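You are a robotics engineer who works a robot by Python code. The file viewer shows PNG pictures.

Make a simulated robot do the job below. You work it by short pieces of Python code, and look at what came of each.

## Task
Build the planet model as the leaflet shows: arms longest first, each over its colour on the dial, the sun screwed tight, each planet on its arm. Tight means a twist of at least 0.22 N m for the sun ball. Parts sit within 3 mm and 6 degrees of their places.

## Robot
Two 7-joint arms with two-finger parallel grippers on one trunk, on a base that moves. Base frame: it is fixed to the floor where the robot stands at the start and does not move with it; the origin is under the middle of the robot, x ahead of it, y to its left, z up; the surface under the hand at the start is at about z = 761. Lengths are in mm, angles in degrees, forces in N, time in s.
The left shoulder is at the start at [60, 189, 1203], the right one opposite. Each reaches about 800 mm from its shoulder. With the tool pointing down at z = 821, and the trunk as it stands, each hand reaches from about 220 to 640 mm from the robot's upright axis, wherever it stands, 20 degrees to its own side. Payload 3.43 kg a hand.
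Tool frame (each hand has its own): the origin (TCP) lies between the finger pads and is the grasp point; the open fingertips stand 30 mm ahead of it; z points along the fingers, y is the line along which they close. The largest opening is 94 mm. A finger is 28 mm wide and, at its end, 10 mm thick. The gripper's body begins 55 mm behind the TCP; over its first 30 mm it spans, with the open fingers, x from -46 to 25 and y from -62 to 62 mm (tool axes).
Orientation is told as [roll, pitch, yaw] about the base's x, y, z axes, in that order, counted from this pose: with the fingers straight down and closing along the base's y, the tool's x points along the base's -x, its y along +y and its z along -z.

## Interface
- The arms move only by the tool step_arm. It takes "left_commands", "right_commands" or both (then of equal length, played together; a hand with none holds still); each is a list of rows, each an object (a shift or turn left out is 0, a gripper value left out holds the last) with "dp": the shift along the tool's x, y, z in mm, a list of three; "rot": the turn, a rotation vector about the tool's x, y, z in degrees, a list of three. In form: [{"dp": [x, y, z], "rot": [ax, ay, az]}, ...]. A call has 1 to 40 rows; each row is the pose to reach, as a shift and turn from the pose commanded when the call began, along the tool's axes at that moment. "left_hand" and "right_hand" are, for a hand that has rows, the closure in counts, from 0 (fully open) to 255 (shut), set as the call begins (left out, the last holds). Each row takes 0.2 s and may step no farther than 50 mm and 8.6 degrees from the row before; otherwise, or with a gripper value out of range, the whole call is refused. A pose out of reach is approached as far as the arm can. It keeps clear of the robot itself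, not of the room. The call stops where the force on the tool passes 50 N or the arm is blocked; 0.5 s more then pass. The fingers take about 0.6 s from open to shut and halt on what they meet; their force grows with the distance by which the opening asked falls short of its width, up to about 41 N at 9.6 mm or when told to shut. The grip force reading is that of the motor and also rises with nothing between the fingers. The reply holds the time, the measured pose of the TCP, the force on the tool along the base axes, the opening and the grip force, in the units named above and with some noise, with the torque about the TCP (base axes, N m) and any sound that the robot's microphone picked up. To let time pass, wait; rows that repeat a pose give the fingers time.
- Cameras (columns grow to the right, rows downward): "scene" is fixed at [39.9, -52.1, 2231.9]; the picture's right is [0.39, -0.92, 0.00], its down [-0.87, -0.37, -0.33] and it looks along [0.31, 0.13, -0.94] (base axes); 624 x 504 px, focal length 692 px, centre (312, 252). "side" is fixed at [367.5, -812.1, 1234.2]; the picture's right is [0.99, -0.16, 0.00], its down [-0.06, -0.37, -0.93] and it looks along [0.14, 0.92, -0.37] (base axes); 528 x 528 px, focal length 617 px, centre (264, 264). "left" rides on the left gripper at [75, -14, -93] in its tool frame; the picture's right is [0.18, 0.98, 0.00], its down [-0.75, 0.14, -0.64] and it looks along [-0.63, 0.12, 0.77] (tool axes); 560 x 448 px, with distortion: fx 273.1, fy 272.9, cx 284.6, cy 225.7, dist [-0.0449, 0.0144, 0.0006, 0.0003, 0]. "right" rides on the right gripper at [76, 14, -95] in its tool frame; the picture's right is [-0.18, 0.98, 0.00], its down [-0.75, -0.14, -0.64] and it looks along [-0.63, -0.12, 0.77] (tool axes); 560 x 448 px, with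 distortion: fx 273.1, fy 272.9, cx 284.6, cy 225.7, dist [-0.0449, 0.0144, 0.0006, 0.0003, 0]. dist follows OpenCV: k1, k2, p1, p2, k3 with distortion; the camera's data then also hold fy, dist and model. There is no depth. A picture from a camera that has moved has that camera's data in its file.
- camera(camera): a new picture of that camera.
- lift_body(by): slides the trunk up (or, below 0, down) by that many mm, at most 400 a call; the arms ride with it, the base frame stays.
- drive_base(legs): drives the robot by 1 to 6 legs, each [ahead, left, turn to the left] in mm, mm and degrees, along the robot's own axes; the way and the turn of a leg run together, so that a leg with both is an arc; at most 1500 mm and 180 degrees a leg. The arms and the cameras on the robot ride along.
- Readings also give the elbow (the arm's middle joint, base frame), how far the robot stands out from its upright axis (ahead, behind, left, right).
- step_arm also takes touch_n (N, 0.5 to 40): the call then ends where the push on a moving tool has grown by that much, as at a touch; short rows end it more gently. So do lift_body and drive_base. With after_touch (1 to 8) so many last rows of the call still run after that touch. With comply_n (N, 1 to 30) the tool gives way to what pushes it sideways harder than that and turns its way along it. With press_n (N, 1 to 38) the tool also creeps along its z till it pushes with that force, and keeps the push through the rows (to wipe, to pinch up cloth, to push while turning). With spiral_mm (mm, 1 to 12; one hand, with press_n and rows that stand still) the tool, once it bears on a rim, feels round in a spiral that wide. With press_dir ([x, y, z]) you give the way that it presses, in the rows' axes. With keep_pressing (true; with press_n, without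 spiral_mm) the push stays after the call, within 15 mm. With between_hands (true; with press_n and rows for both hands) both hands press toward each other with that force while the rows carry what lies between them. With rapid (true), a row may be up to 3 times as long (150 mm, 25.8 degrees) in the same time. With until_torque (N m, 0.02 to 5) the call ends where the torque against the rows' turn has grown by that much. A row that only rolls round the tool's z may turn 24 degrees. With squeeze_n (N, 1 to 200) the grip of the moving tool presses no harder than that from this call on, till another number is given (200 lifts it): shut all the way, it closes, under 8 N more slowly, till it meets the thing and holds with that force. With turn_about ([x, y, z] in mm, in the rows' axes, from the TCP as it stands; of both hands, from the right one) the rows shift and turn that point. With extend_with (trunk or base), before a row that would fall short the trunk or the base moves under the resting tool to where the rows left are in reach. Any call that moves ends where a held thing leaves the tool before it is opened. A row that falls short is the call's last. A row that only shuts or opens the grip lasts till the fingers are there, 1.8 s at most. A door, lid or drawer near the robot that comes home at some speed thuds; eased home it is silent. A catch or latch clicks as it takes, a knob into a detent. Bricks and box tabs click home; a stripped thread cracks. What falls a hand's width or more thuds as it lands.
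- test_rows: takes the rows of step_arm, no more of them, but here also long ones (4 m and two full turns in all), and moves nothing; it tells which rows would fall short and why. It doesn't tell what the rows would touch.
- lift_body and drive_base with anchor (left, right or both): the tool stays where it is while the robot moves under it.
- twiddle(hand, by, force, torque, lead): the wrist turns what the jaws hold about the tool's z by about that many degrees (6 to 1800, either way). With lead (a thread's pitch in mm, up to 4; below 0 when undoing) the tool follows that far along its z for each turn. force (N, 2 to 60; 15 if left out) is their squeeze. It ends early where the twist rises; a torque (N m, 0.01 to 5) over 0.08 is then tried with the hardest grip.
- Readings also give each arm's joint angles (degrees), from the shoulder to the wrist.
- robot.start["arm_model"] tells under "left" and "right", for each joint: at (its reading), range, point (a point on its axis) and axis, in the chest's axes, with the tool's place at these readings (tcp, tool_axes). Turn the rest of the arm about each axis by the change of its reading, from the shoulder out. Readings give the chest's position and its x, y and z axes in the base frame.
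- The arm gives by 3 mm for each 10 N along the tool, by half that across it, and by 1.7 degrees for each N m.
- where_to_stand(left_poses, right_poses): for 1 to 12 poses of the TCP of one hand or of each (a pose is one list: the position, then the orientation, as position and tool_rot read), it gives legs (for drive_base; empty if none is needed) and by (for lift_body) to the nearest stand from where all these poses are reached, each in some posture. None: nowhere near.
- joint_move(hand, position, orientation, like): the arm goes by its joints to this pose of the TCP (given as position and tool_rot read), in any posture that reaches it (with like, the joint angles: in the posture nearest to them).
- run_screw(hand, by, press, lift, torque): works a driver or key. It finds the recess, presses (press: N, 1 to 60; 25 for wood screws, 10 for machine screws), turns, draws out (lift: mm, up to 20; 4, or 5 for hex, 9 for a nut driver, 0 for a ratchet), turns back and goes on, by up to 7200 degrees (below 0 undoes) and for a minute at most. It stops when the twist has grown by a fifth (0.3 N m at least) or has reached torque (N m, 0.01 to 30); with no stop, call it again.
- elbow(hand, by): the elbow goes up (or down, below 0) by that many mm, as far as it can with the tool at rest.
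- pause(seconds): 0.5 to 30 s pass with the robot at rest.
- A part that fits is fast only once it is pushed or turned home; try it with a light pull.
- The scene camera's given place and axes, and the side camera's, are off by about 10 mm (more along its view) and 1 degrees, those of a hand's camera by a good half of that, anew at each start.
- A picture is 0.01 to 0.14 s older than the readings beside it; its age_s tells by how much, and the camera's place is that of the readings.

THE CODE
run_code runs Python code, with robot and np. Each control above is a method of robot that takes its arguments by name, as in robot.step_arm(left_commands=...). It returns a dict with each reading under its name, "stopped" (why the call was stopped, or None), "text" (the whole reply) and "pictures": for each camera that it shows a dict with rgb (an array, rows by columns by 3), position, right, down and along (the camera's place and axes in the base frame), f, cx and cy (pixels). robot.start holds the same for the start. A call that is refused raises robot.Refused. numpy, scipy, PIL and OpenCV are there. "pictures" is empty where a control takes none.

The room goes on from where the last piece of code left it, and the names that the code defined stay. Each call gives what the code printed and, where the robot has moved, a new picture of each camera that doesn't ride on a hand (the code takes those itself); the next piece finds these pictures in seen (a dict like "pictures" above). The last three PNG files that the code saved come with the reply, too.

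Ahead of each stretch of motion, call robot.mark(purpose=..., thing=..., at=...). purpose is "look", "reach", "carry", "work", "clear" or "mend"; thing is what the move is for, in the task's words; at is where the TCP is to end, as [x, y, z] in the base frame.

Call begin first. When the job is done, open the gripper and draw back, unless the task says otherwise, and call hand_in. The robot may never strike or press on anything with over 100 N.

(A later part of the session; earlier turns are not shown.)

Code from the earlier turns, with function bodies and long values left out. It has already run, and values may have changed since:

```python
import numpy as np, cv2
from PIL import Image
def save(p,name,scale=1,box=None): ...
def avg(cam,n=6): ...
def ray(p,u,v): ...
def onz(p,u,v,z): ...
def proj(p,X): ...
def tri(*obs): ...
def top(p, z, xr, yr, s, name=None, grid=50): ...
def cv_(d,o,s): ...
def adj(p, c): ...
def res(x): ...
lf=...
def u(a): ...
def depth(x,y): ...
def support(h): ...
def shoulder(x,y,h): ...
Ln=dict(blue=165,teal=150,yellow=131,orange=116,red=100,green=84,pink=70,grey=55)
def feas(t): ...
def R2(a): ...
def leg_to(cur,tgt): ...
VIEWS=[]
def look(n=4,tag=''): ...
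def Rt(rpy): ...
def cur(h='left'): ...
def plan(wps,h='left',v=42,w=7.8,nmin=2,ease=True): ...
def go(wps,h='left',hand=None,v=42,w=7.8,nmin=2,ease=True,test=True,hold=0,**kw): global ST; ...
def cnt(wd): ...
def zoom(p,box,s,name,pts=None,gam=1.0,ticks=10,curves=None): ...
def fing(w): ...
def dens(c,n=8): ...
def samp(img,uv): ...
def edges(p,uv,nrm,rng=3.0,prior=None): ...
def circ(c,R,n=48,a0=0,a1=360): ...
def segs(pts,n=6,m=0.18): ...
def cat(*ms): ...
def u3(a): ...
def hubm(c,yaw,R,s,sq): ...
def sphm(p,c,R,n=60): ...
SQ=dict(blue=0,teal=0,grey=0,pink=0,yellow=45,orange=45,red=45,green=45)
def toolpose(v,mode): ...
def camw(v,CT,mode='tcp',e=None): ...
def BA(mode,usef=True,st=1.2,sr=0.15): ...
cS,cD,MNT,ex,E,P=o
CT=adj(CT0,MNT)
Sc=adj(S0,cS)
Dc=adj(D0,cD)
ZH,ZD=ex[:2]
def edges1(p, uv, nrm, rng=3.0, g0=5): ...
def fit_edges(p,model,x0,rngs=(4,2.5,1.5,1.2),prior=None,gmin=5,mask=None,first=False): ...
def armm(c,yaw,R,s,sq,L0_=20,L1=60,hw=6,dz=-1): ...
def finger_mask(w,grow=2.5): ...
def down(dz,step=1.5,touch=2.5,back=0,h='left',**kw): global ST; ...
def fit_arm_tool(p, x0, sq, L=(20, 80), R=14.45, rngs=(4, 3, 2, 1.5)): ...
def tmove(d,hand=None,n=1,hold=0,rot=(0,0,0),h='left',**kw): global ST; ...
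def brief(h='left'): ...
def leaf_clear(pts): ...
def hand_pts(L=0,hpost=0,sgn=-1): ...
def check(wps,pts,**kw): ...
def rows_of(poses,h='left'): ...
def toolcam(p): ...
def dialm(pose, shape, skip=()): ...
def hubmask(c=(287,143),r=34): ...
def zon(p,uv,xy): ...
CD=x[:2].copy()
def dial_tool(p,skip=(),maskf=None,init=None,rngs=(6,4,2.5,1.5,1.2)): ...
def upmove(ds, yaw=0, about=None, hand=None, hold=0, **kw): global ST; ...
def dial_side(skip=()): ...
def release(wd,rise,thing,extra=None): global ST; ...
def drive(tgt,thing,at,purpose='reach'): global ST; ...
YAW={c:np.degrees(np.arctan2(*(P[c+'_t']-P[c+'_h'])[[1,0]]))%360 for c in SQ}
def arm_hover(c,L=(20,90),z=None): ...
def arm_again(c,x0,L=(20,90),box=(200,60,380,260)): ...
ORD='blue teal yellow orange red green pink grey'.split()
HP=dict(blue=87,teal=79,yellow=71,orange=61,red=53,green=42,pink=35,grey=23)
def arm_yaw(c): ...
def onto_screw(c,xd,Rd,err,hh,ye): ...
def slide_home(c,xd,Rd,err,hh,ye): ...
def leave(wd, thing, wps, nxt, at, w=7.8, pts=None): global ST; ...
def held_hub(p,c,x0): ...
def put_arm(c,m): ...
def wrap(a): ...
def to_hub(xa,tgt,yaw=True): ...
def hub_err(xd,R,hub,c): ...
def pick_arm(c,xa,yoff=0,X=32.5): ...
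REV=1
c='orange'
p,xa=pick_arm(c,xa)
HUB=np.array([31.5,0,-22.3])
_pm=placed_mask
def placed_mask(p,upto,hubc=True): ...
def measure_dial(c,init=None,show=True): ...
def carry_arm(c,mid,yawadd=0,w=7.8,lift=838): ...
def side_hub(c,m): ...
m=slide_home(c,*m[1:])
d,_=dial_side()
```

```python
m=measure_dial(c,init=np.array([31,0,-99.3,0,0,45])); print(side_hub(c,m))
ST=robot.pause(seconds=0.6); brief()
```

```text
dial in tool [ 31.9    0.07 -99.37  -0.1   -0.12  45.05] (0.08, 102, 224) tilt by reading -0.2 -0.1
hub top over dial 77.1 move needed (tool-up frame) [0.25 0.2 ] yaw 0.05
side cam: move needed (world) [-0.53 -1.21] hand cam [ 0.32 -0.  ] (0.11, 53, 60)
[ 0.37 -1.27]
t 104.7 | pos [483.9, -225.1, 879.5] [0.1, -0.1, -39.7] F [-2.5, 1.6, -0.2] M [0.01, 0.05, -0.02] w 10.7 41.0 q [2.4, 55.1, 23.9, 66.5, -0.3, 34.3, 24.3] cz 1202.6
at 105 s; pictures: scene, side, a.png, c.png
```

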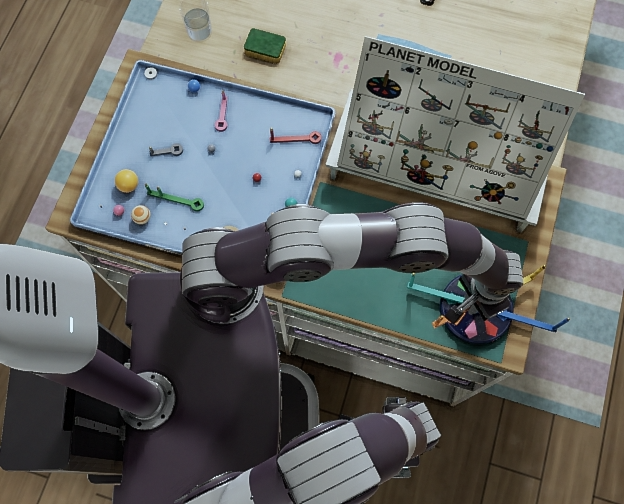

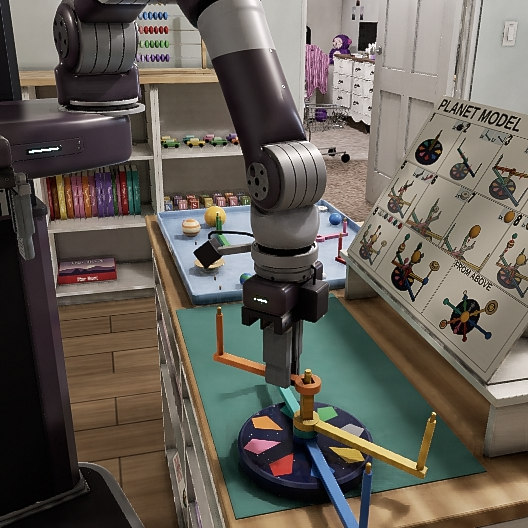

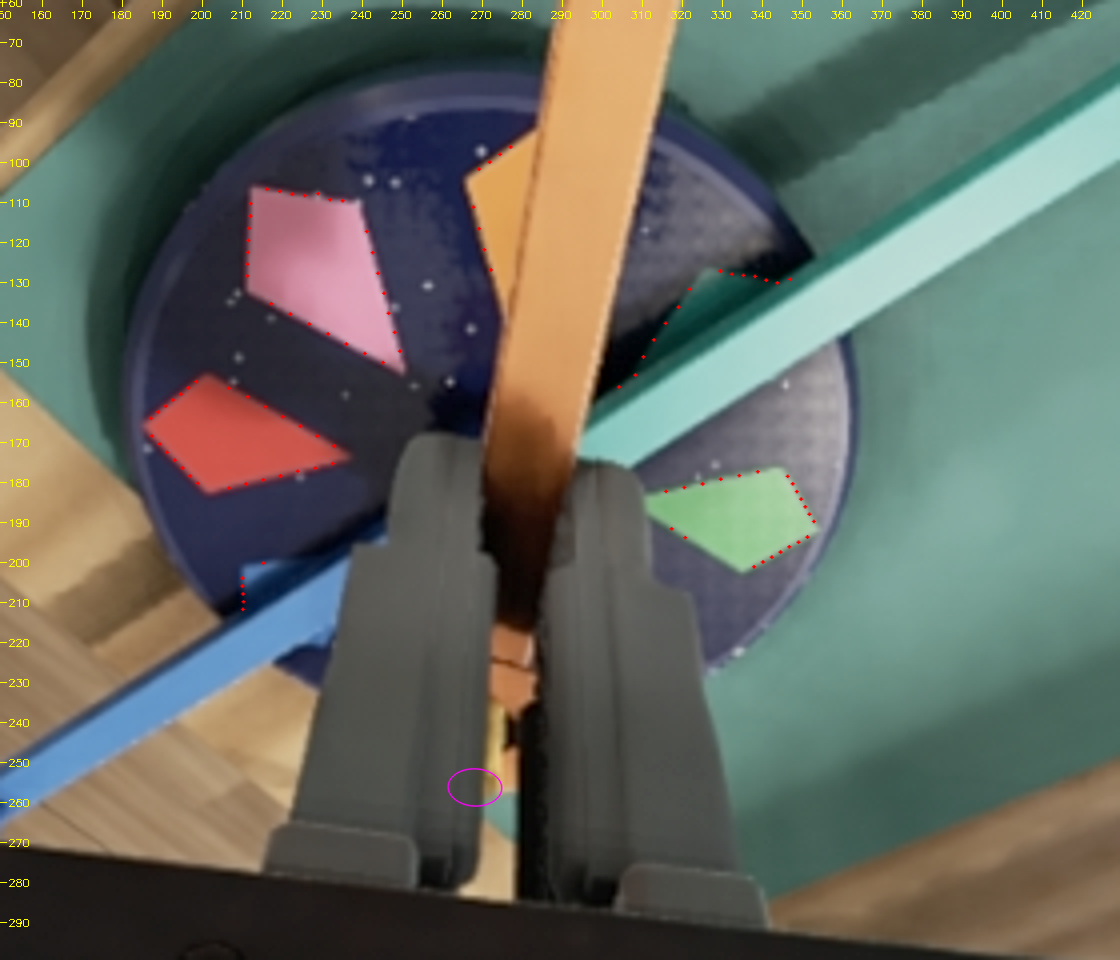

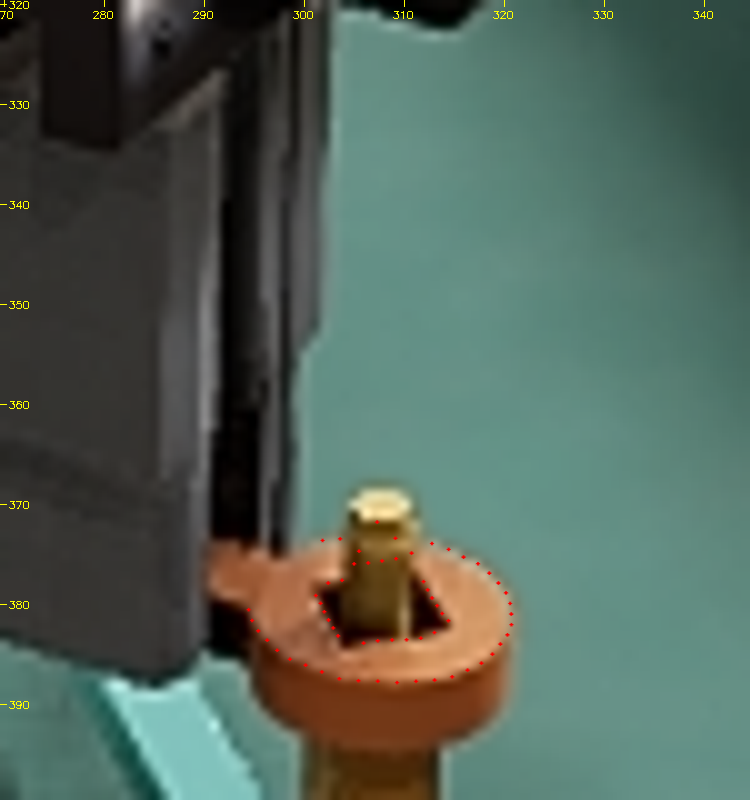

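```python
def slide_home(c,xd,Rd,err,hh,ye,touch=8):
    k=ORD.index(c); ax=Rd@[0,0,-1.]+np.array([0,0,-.3]); ax/=np.linalg.norm(ax); D=hh-(9*k+8.7)
    ds=[0.5,2.5,5,8] if hh>79 else [2,6]
    if D>14: ds+=list(np.linspace(ds[-1],D-3,int(np.ceil((D-3-ds[-1])/5))+1)[1:])
    ds=[d for d in ds if d<=D-2.9]+list(D+np.array([-1.5,0,1,2,3,4,5]))
    cw=cur(); robot.mark(purpose='work',thing=c+' arm',at=[float(cw[0]),float(cw[1]),float(cw[2]-D)])
    upmove([err+ax*d for d in ds],yaw=[ye]*len(ds),about=HUB,touch_n=touch)
    return measure_dial(c,init=np.r_[xd[:3]-err-ax*(cw[2]-cur()[2]),0,0,xd[5]-ye])
m=list(m); m[3]=np.array([-0.7,-0.1,0])
m=slide_home(c,*m[1:])
d,_=dial_side(); zoom(d,(200,300,440,528),4,'c.png');
```

```text
t 108.5 | pos [483.4, -224.7, 837.8] [0.3, -0.5, -39.5] F [2.3, 0.6, 0.7] M [0.0, -0.06, 0.05] w 10.7 41.2 q [2.2, 61.5, 24.1, 62.4, -0.8, 31.6, 25.3] cz 1202.1
  >> ["stopped in row 16 (left hand): the force on the tool changed by as much as was asked; the commanded pose now lies on the row's line, as far along as the tool got"]
dial in tool [ 31.97   0.45 -57.72  -0.11   0.54  44.86] (0.06, 90, 224) tilt by reading -0.3 0.5
hub top over dial 35.4 move needed (tool-up frame) [0.8  0.52] yaw -0.14
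dial by side cam [ 509.49 -246.65    5.56] (0.15, 175, 224)
at 108 s; pictures: scene, side, a.png, c.png
```

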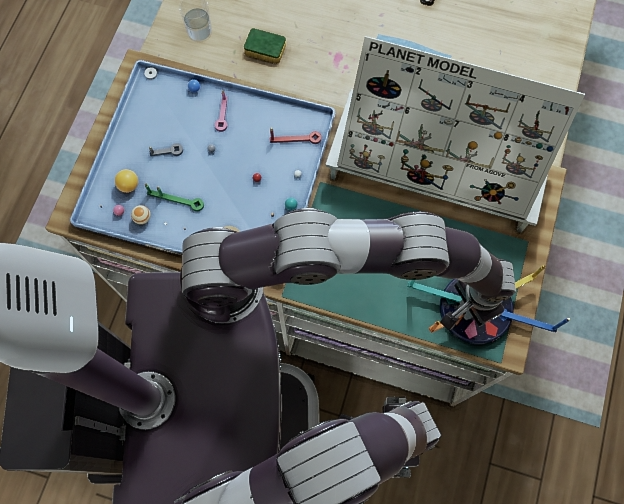

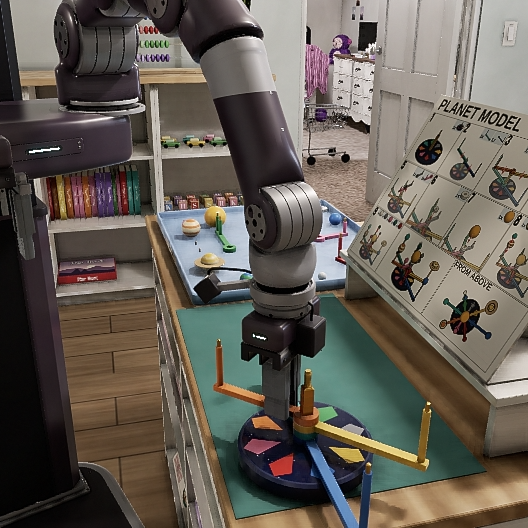

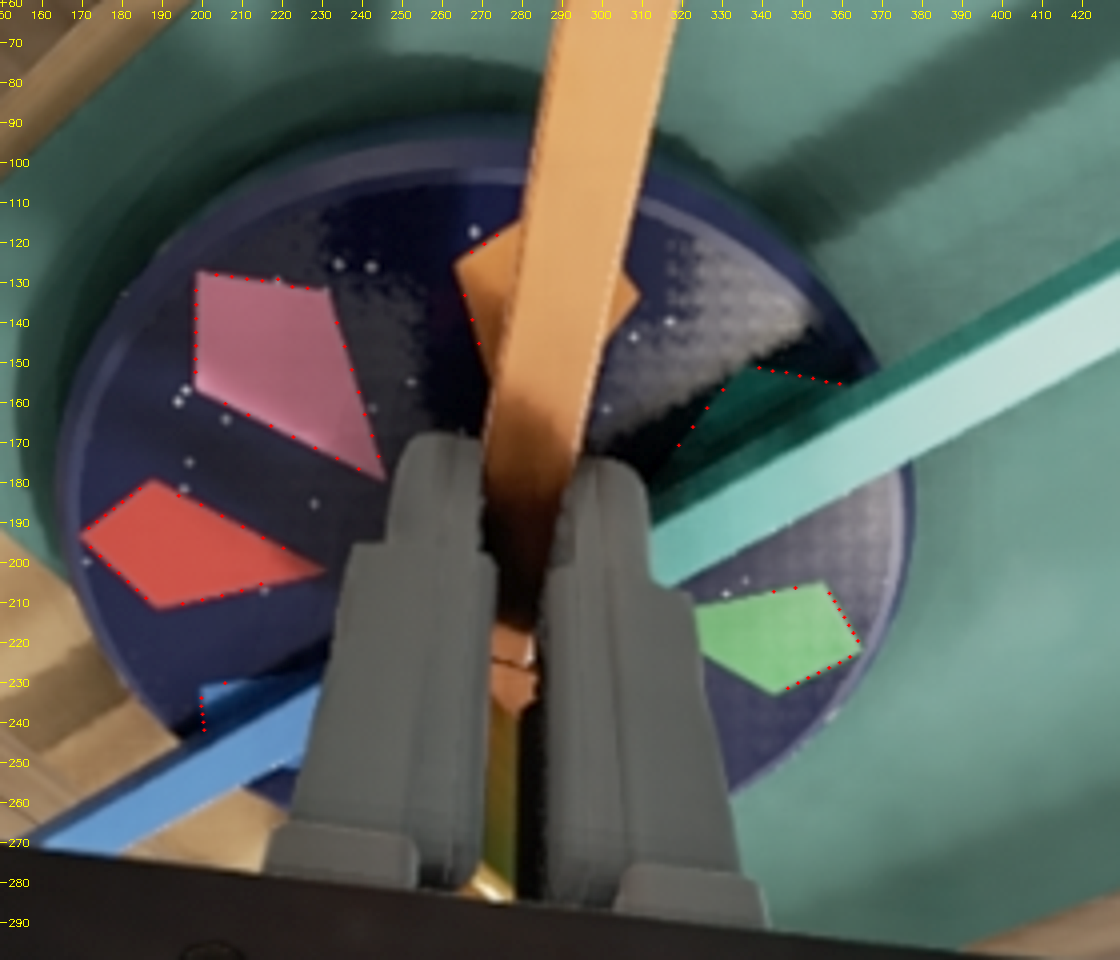

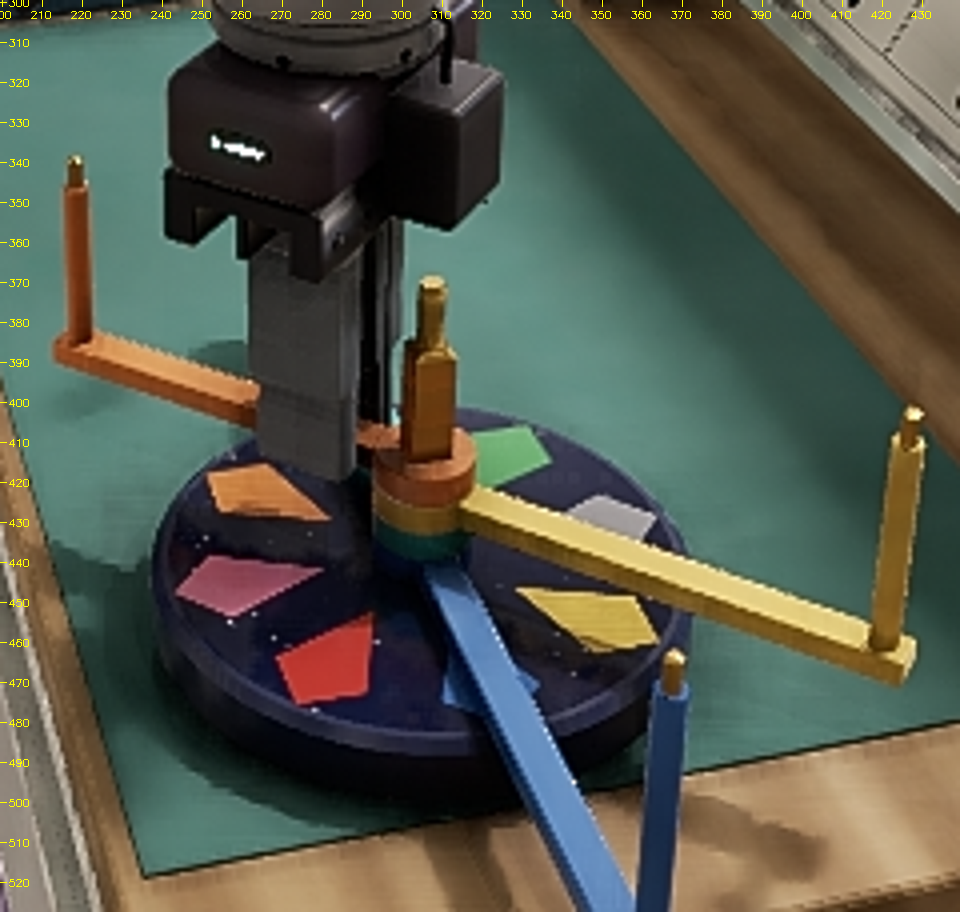

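```python
bl=np.array([667.,145,853]); 
def T2(a,b): return tri((Sc,*a),(Dc,*b))[0]
tl,bl,br=[T2(*lf[k]) for k in('tl','bl','br')]
def leafimg(q,box,s=6):
    ex_=(br-bl)/np.linalg.norm(br-bl); ey=(bl-tl)/np.linalg.norm(bl-tl)
    a=np.arange(box[0],box[2],1/s); b=np.arange(box[1],box[3],1/s); A,B=np.meshgrid(a,b)
    uv=proj(q,tl+A[...,None]*ex_+B[...,None]*ey).astype(np.float32)
    im=cv2.remap(q['rgb'],uv[...,0],uv[...,1],cv2.INTER_LANCZOS4)
    return (np.clip((im/255.)**0.7*1.2,0,1)*255).astype(np.uint8)
Image.fromarray(leafimg(camw(VIEWS[1],CT),(0,110,260,305),5)).save('a.png')
Image.fromarray(leafimg(Sc,(320,25,430,120),9)).save('b.png')
print([ (i,v['tag']) for i,v in enumerate(VIEWS)])
```

```text
[(0, 'start'), (1, ''), (2, 'enroute1'), (3, 'blue_hover'), (4, 'blue_low'), (5, 'blue_touch'), (6, 'blue_grip'), (7, 'blue_over'), (8, 'blue_on_screw'), (9, 'blue_on_sq'), (10, 'blue_seat'), (11, 'after_blue'), (12, 'teal_hover'), (13, 'teal_low'), (14, 'teal_low'), (15, 'teal_low'), (16, 'teal_dial'), (17, 'teal_dial'), (18, 'teal_dial'), (19, 'yellow_hover'), (20, 'yellow_low'), (21, 'yellow_low'), (22, 'yellow_dial'), (23, 'yellow_dial'), (24, 'yellow_dial'), (25, 'orange_hover'), (26, 'orange_low'), (27, 'orange_held'), (28, 'orange_dial'), (29, 'orange_dial'), (30, 'orange_dial'), (31, 'orange_dial'), (32, 'orange_dial')]
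at 108 s; pictures: a.png, b.png
```

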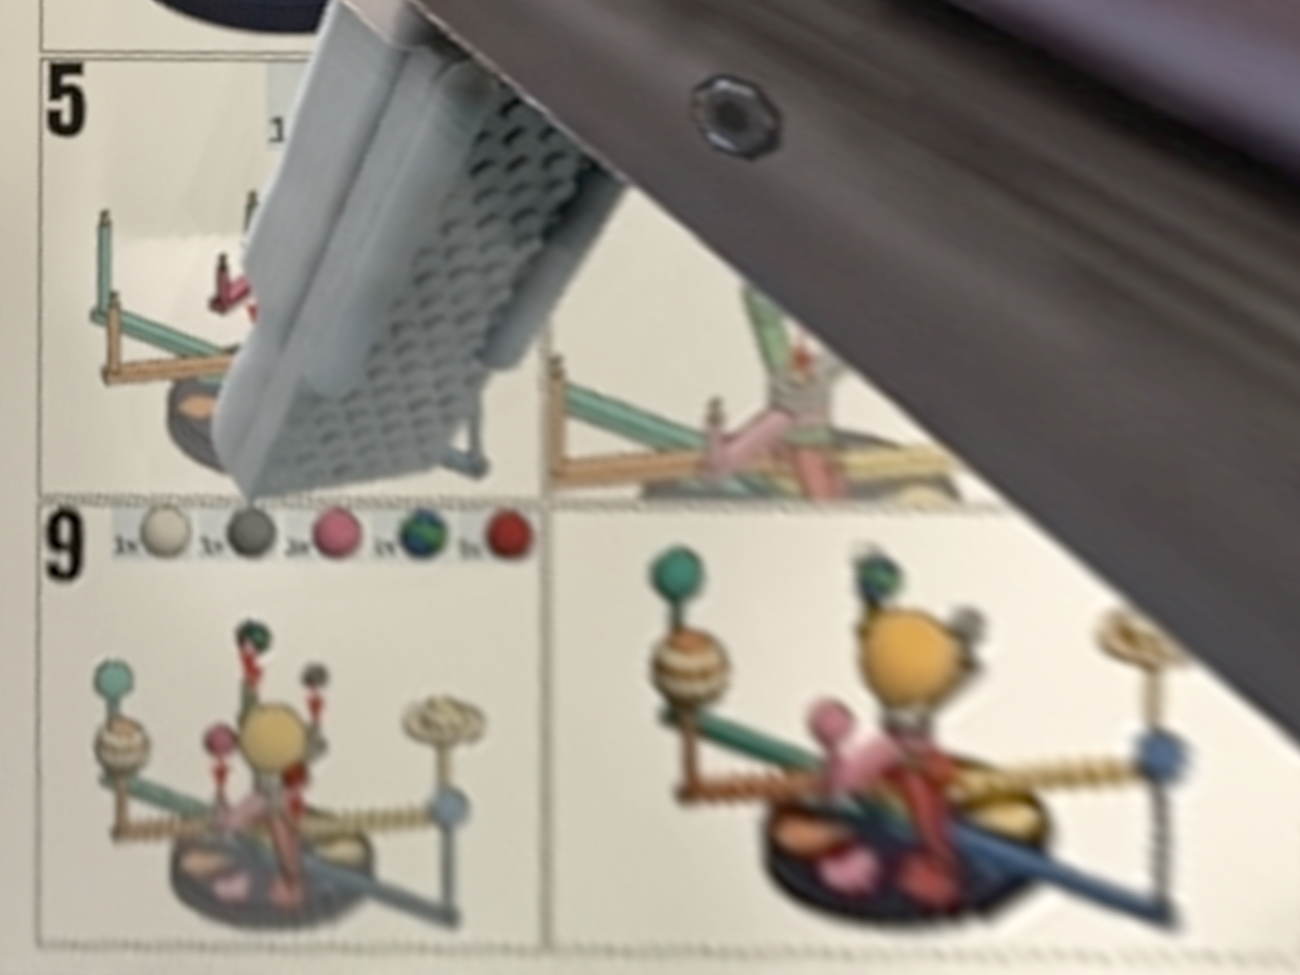

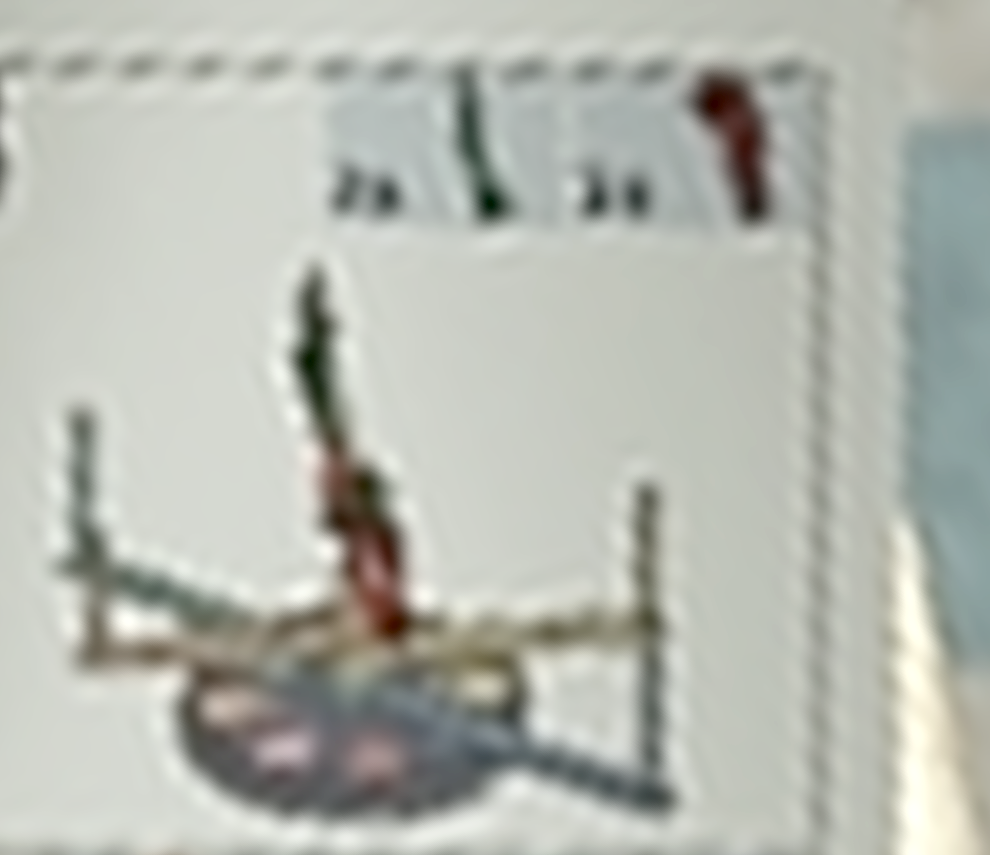

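```python
REV=1; c='red'; g=P[c+'_h'][:2]+32.5*u(YAW[c]); c0=cur(); y=YAW[c]-180
leave(30,'orange arm',[[c0[0],c0[1],928,0,0,c0[5]],[520,-30,935,0,0,-47],[590,230,915,0,0,-58],[690,280,885,0,0,y],[*g,835,0,0,y]],'red arm',[*g,796])
p,xa=arm_hover(c,L=(20,80)); save(p,'l.png',2)
```

```text
rows 20 leaflet clearance 16 at [737.42 263.1  835.     0.     0.   -62.88] radius 293.0 478.0
Traceback (most recent call last):
  File "code50", line 3, in <module>
    leave(30,'orange arm',[[c0[0],c0[1],928,0,0,c0[5]],[520,-30,935,0,0,-47],[590,230,915,0,0,-58],[690,280,885,0,0,y],[*g,835,0,0,y]],'red arm',[*g,796])
    ~~~~~^^^^^^^^^^^^^^^^^^^^^^^^^^^^^^^^^^^^^^^^^^^^^^^^^^^^^^^^^^^^^^^^^^^^^^^^^^^^^^^^^^^^^^^^^^^^^^^^^^^^^^^^^^^^^^^^^^^^^^^^^^^^^^^^^^^^^^^^^^^^^^^^^
  File "code38", line 5, in leave
    assert check(wps,hand_pts() if pts is None else pts,w=w)>20
           ^^^^^^^^^^^^^^^^^^^^^^^^^^^^^^^^^^^^^^^^^^^^^^^^^^^^
AssertionError
at 108 s; pictures: none, as the robot has not moved
```

```python
def hand_pts(L=0,hpost=0,sgn=-1):
    pts=[[sx*14,sy*35,30] for sx in(-1,1) for sy in(-1,1)]+[[x_,sy*68,z] for x_ in(-28,27) for sy in(-1,1) for z in(-55,-110)]+[[-48,sy*30,z] for sy in(-1,1) for z in(-55,-110)]+[[x_,y_,z] for x_ in(80,122) for y_ in(-38,12) for z in(-98,-140)]
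    if L: pts+=[[sgn*(L+6-32),0,32],[sgn*(L+6-32),0,24-hpost]]
    return np.array(pts,float)
leave(30,'orange arm',[[c0[0],c0[1],928,0,0,c0[5]],[520,-30,935,0,0,-47],[590,230,915,0,0,-58],[690,280,885,0,0,y],[*g,835,0,0,y]],'red arm',[*g,796])
p,xa=arm_hover(c,L=(20,80)); save(p,'l.png',2)
```

```text
rows 20 leaflet clearance 30 at [737.42 263.1  835.     0.     0.   -62.88] radius 293.0 478.0
t 110.6 | pos [484.5, -224.9, 926.8] [-0.1, 0.2, -39.4] F [0.2, 0.2, -0.1] M [-0.01, 0.03, -0.01] w 29.6 0.0 q [2.5, 48.7, 23.2, 69.8, 0.2, 38.3, 24.1] cz 1202.2
t 114.6 | pos [738.3, 263.3, 834.9] [-0.6, 0.1, -63.1] F [0.5, 1.3, 0.8] M [0.01, 0.0, -0.02] w 29.6 0.1 q [73.7, 61.1, 25.6, 61.9, 0.3, 31.8, -70.8] cz 1202.2
expected [ 32.39  -0.11 -61.42] -179.77976678664788 measured [  33.38   -1.14  -61.75 -180.75    6.11] (0.19, 77, 92)
at 115 s; pictures: scene, side, a.png, l.png
```

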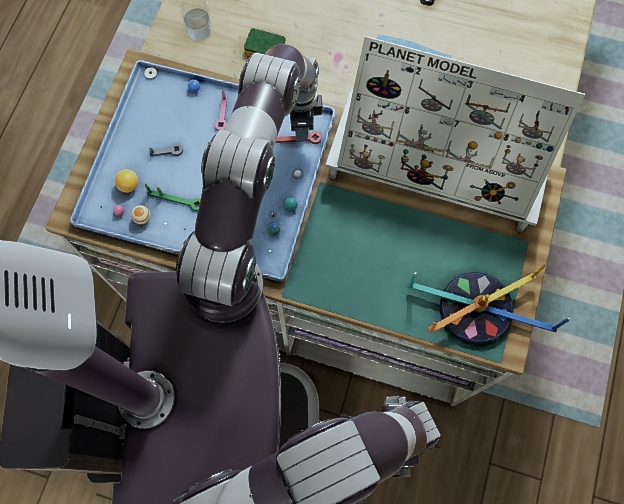

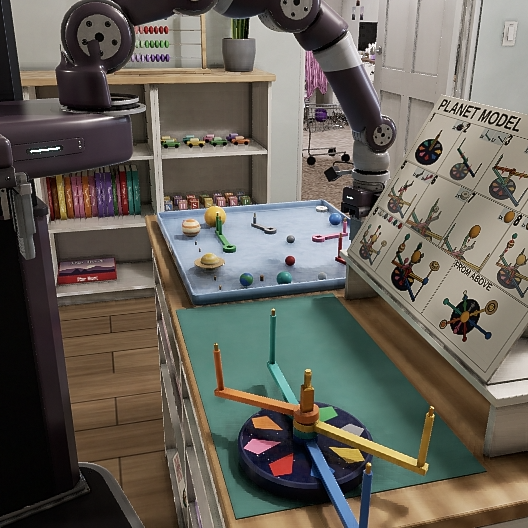

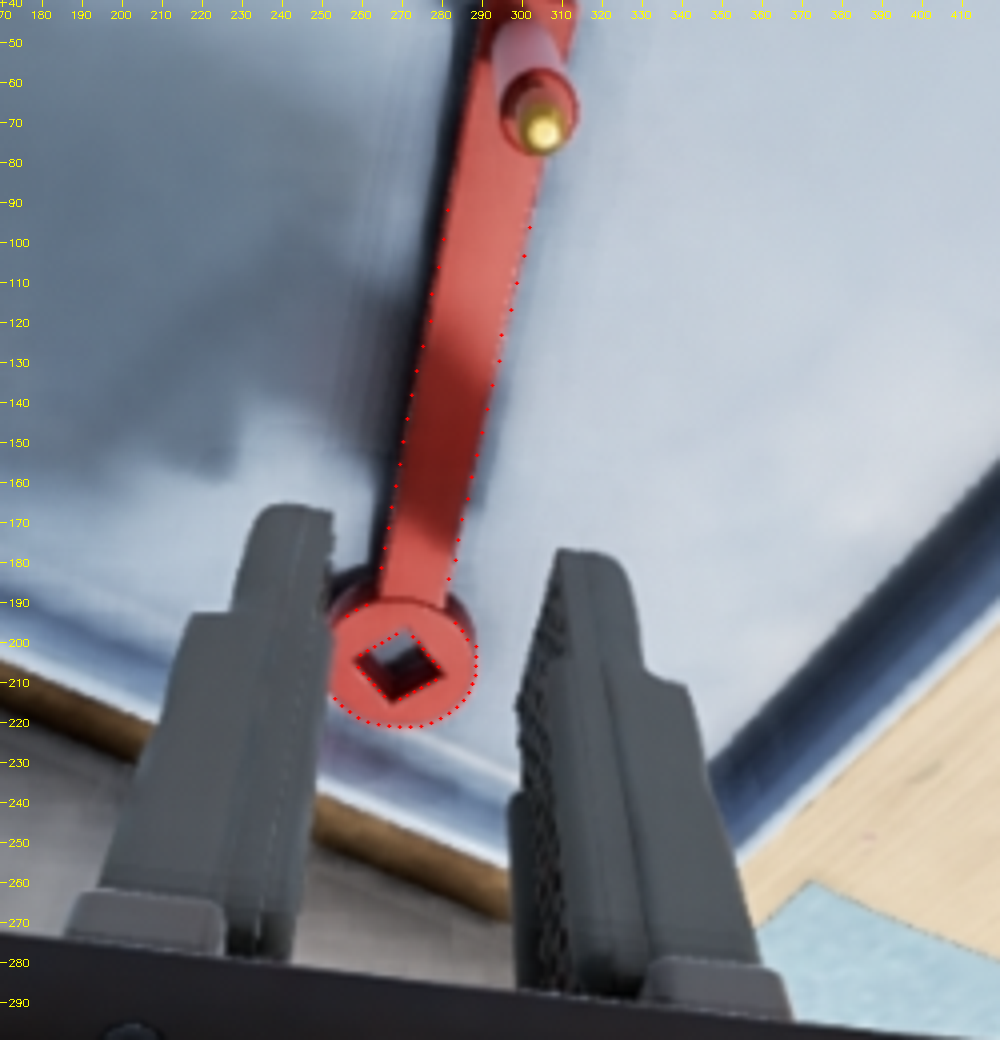

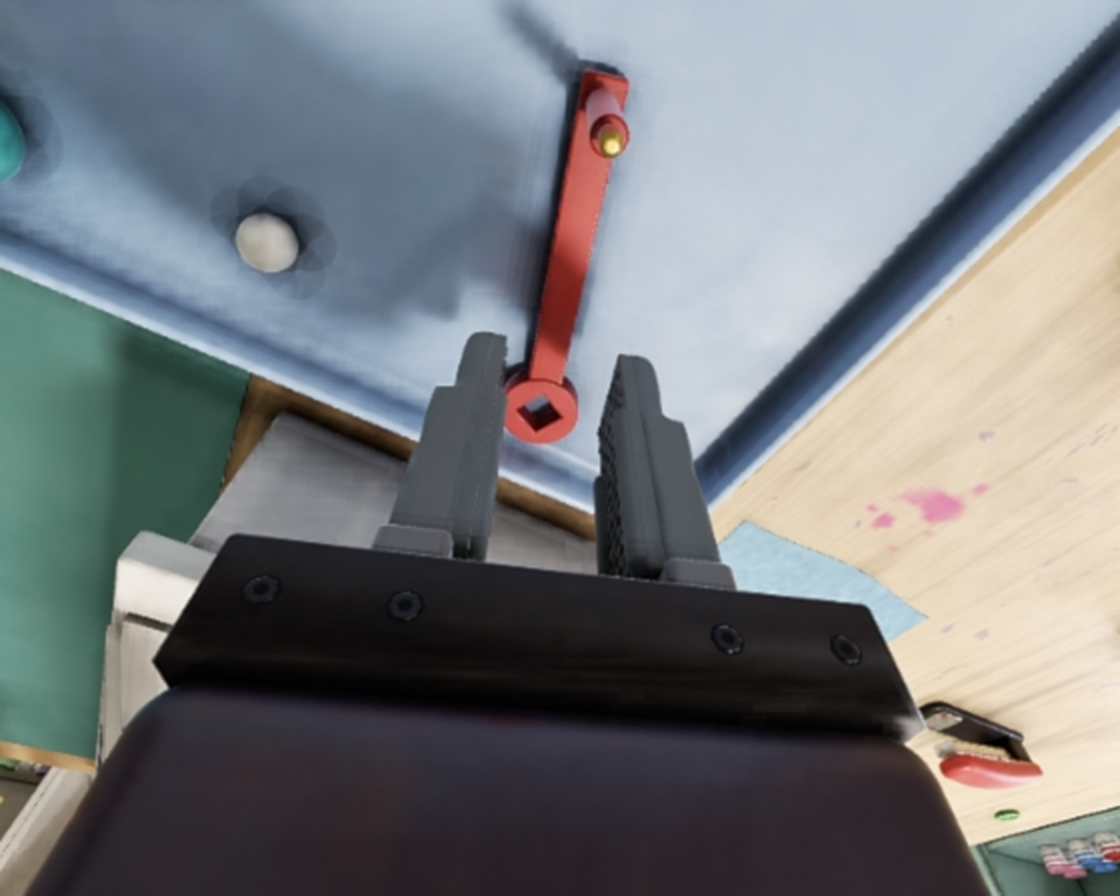

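```python
xa2=xa.copy(); xa2[0]-=0.8; xa2[2]+=0.7
p,xa=pick_arm(c,xa2)
qq=toolcam(p)
pb=VIEWS[-2]
def far_edge(p):
    e,g=edges(p,np.array([[273.,257],[274,257],[275,257]]),np.array([[0,1.]]*3),5); return e.mean(0),g
for v in (pb,p):
    e,g=far_edge(v); print(e,g,[round(onz(qq,*e,Z)[0]-14.45,2) for Z in(-22,-23,-24)])
save(p,'l.png',2)
```

```text
t 116.9 | pos [737.9, 262.7, 797.0] [-0.3, 0.0, -63.9] F [-0.1, 0.2, 0.2] M [-0.05, 0.0, 0.06] w 29.6 0.1 q [73.5, 67.6, 25.2, 57.5, 0.2, 29.9, -71.3] cz 1202.2
expected [ 32.5   0.  -24.  180. ] measured [ 33.21   0.29 -24.36 180.2    6.2 ] (0.17, 77, 92)
t 118.5 | pos [737.8, 262.6, 797.1] [-0.3, 0.0, -63.9] F [-0.2, 0.6, 0.8] M [-0.07, -0.05, 0.03] w 10.7 41.5 q [73.5, 67.6, 25.2, 57.5, 0.2, 29.9, -71.3] cz 1202.2
[274.   255.68] [61.8  64.66 66.43] [np.float64(29.59), np.float64(30.62), np.float64(31.65)]
[274.   255.57] [64.87 69.33 71.55] [np.float64(29.49), np.float64(30.52), np.float64(31.55)]
at 119 s; pictures: scene, side, b.png, a.png, l.png
```

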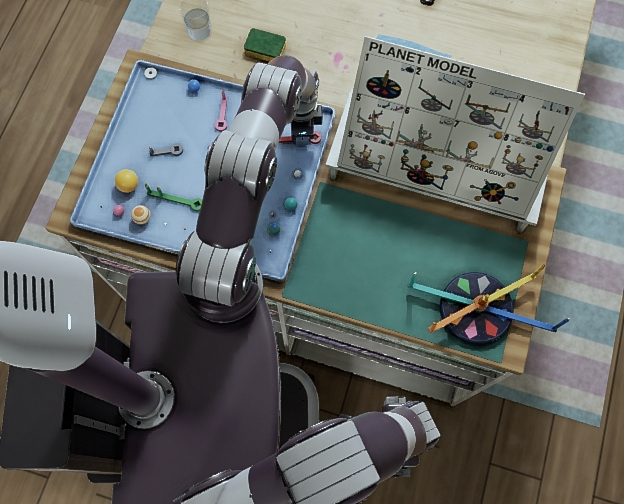

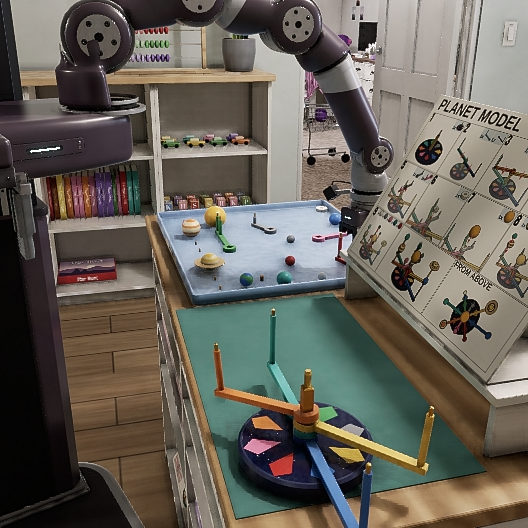

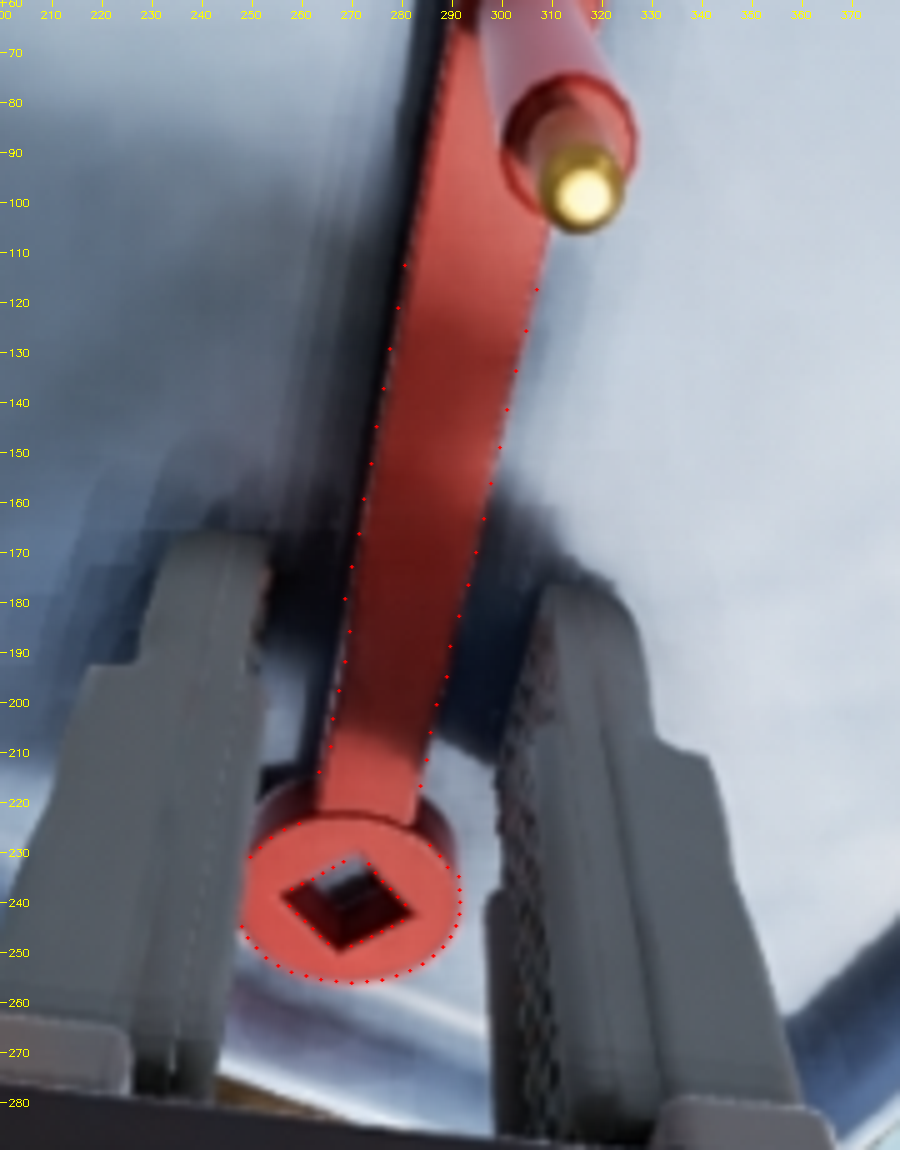

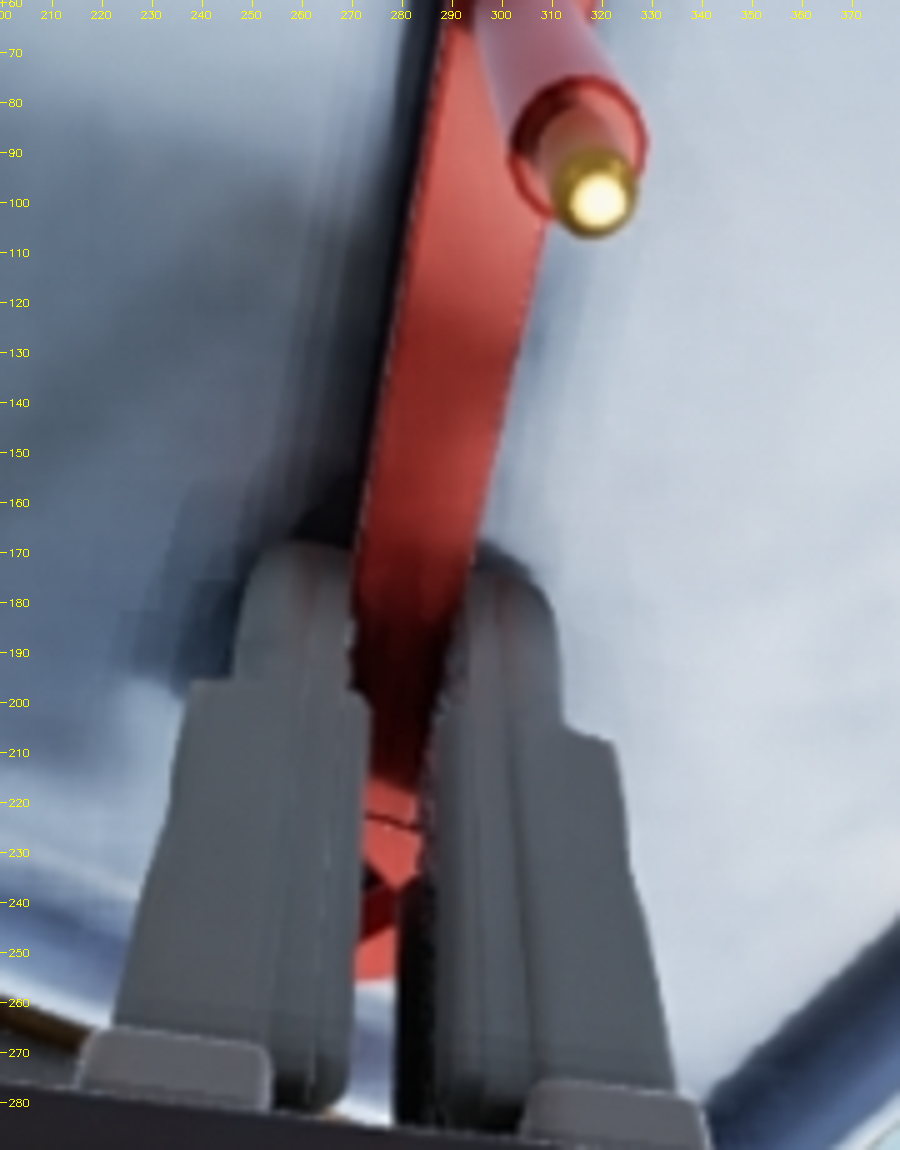

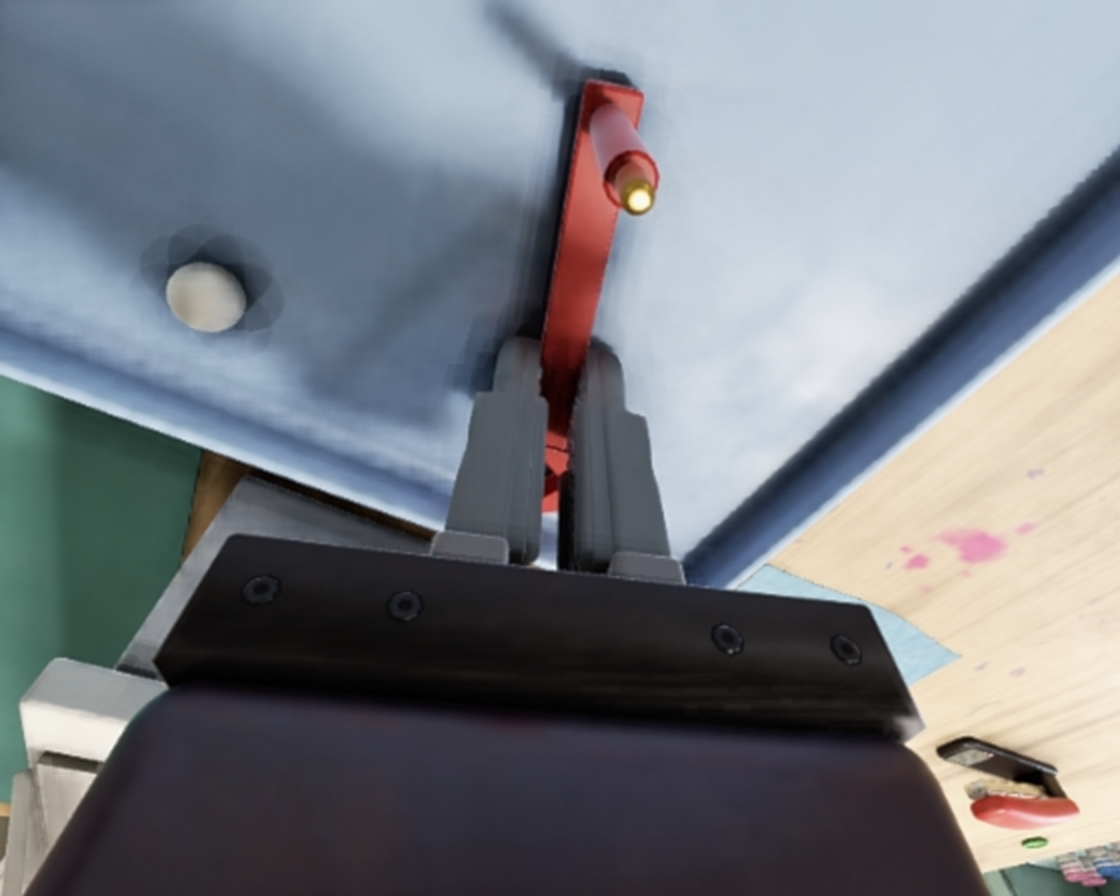

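```python
HUB=np.array([32.0,0,-23.1]); print(onz(qq,319,99.3,30))
m=carry_arm(c,[[675,290,885,0,0,-60],[575,225,920,0,0,-35],[520,-20,945,0,0,15]],-180,lift=830)
print(side_hub(c,m))
assert np.linalg.norm(m[3])<9
m=onto_screw(c,*m[1:]); Image.open('a.png').save('b.png'); print(side_hub(c,m))
```

```text
[-68.82   0.54  30.  ]
rows 22 leaflet clearance 29 at [737.8  262.6  810.24  -0.15   0.   -63.9 ] radius 287.0 523.0
t 123.4 | pos [490.6, -272.5, 924.3] [0.0, -0.1, 50.7] F [0.6, -0.8, -0.9] M [0.02, 0.03, 0.0] w 10.7 41.0 q [0.7, 58.8, 17.7, 56.1, 0.0, 47.4, 116.2] cz 1201.4
dial in tool [  32.93    3.17 -143.58   -0.02    0.1   -45.27] (0.08, 72, 224) tilt by reading -0.0 0.1
hub top over dial 120.5 move needed (tool-up frame) [1.13 3.21] yaw -0.27
side cam: move needed (world) [-1.84  0.47] hand cam [-1.77  2.91] (0.14, 21, 60)
[-0.8   1.72]
t 125.5 | pos [488.9, -269.1, 886.1] [0.3, -0.1, 50.3] F [0.0, -0.1, 0.1] M [-0.01, 0.0, 0.02] w 10.7 40.9 q [0.6, 63.5, 18.3, 53.8, 0.0, 44.5, 115.8] cz 1201.4
dial in tool [  32.02   -0.3  -104.73   -0.21    0.16  -44.88] (0.09, 72, 224) tilt by reading -0.3 0.1
hub top over dial 81.6 move needed (tool-up frame) [0.25 0.  ] yaw 0.12
side cam: move needed (world) [ 0.2  -1.84] hand cam [0.16 0.2 ] (0.27, 22, 60)
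[-1.29 -1.33]
at 126 s; pictures: scene, side, a.png, b.png, c.png
```

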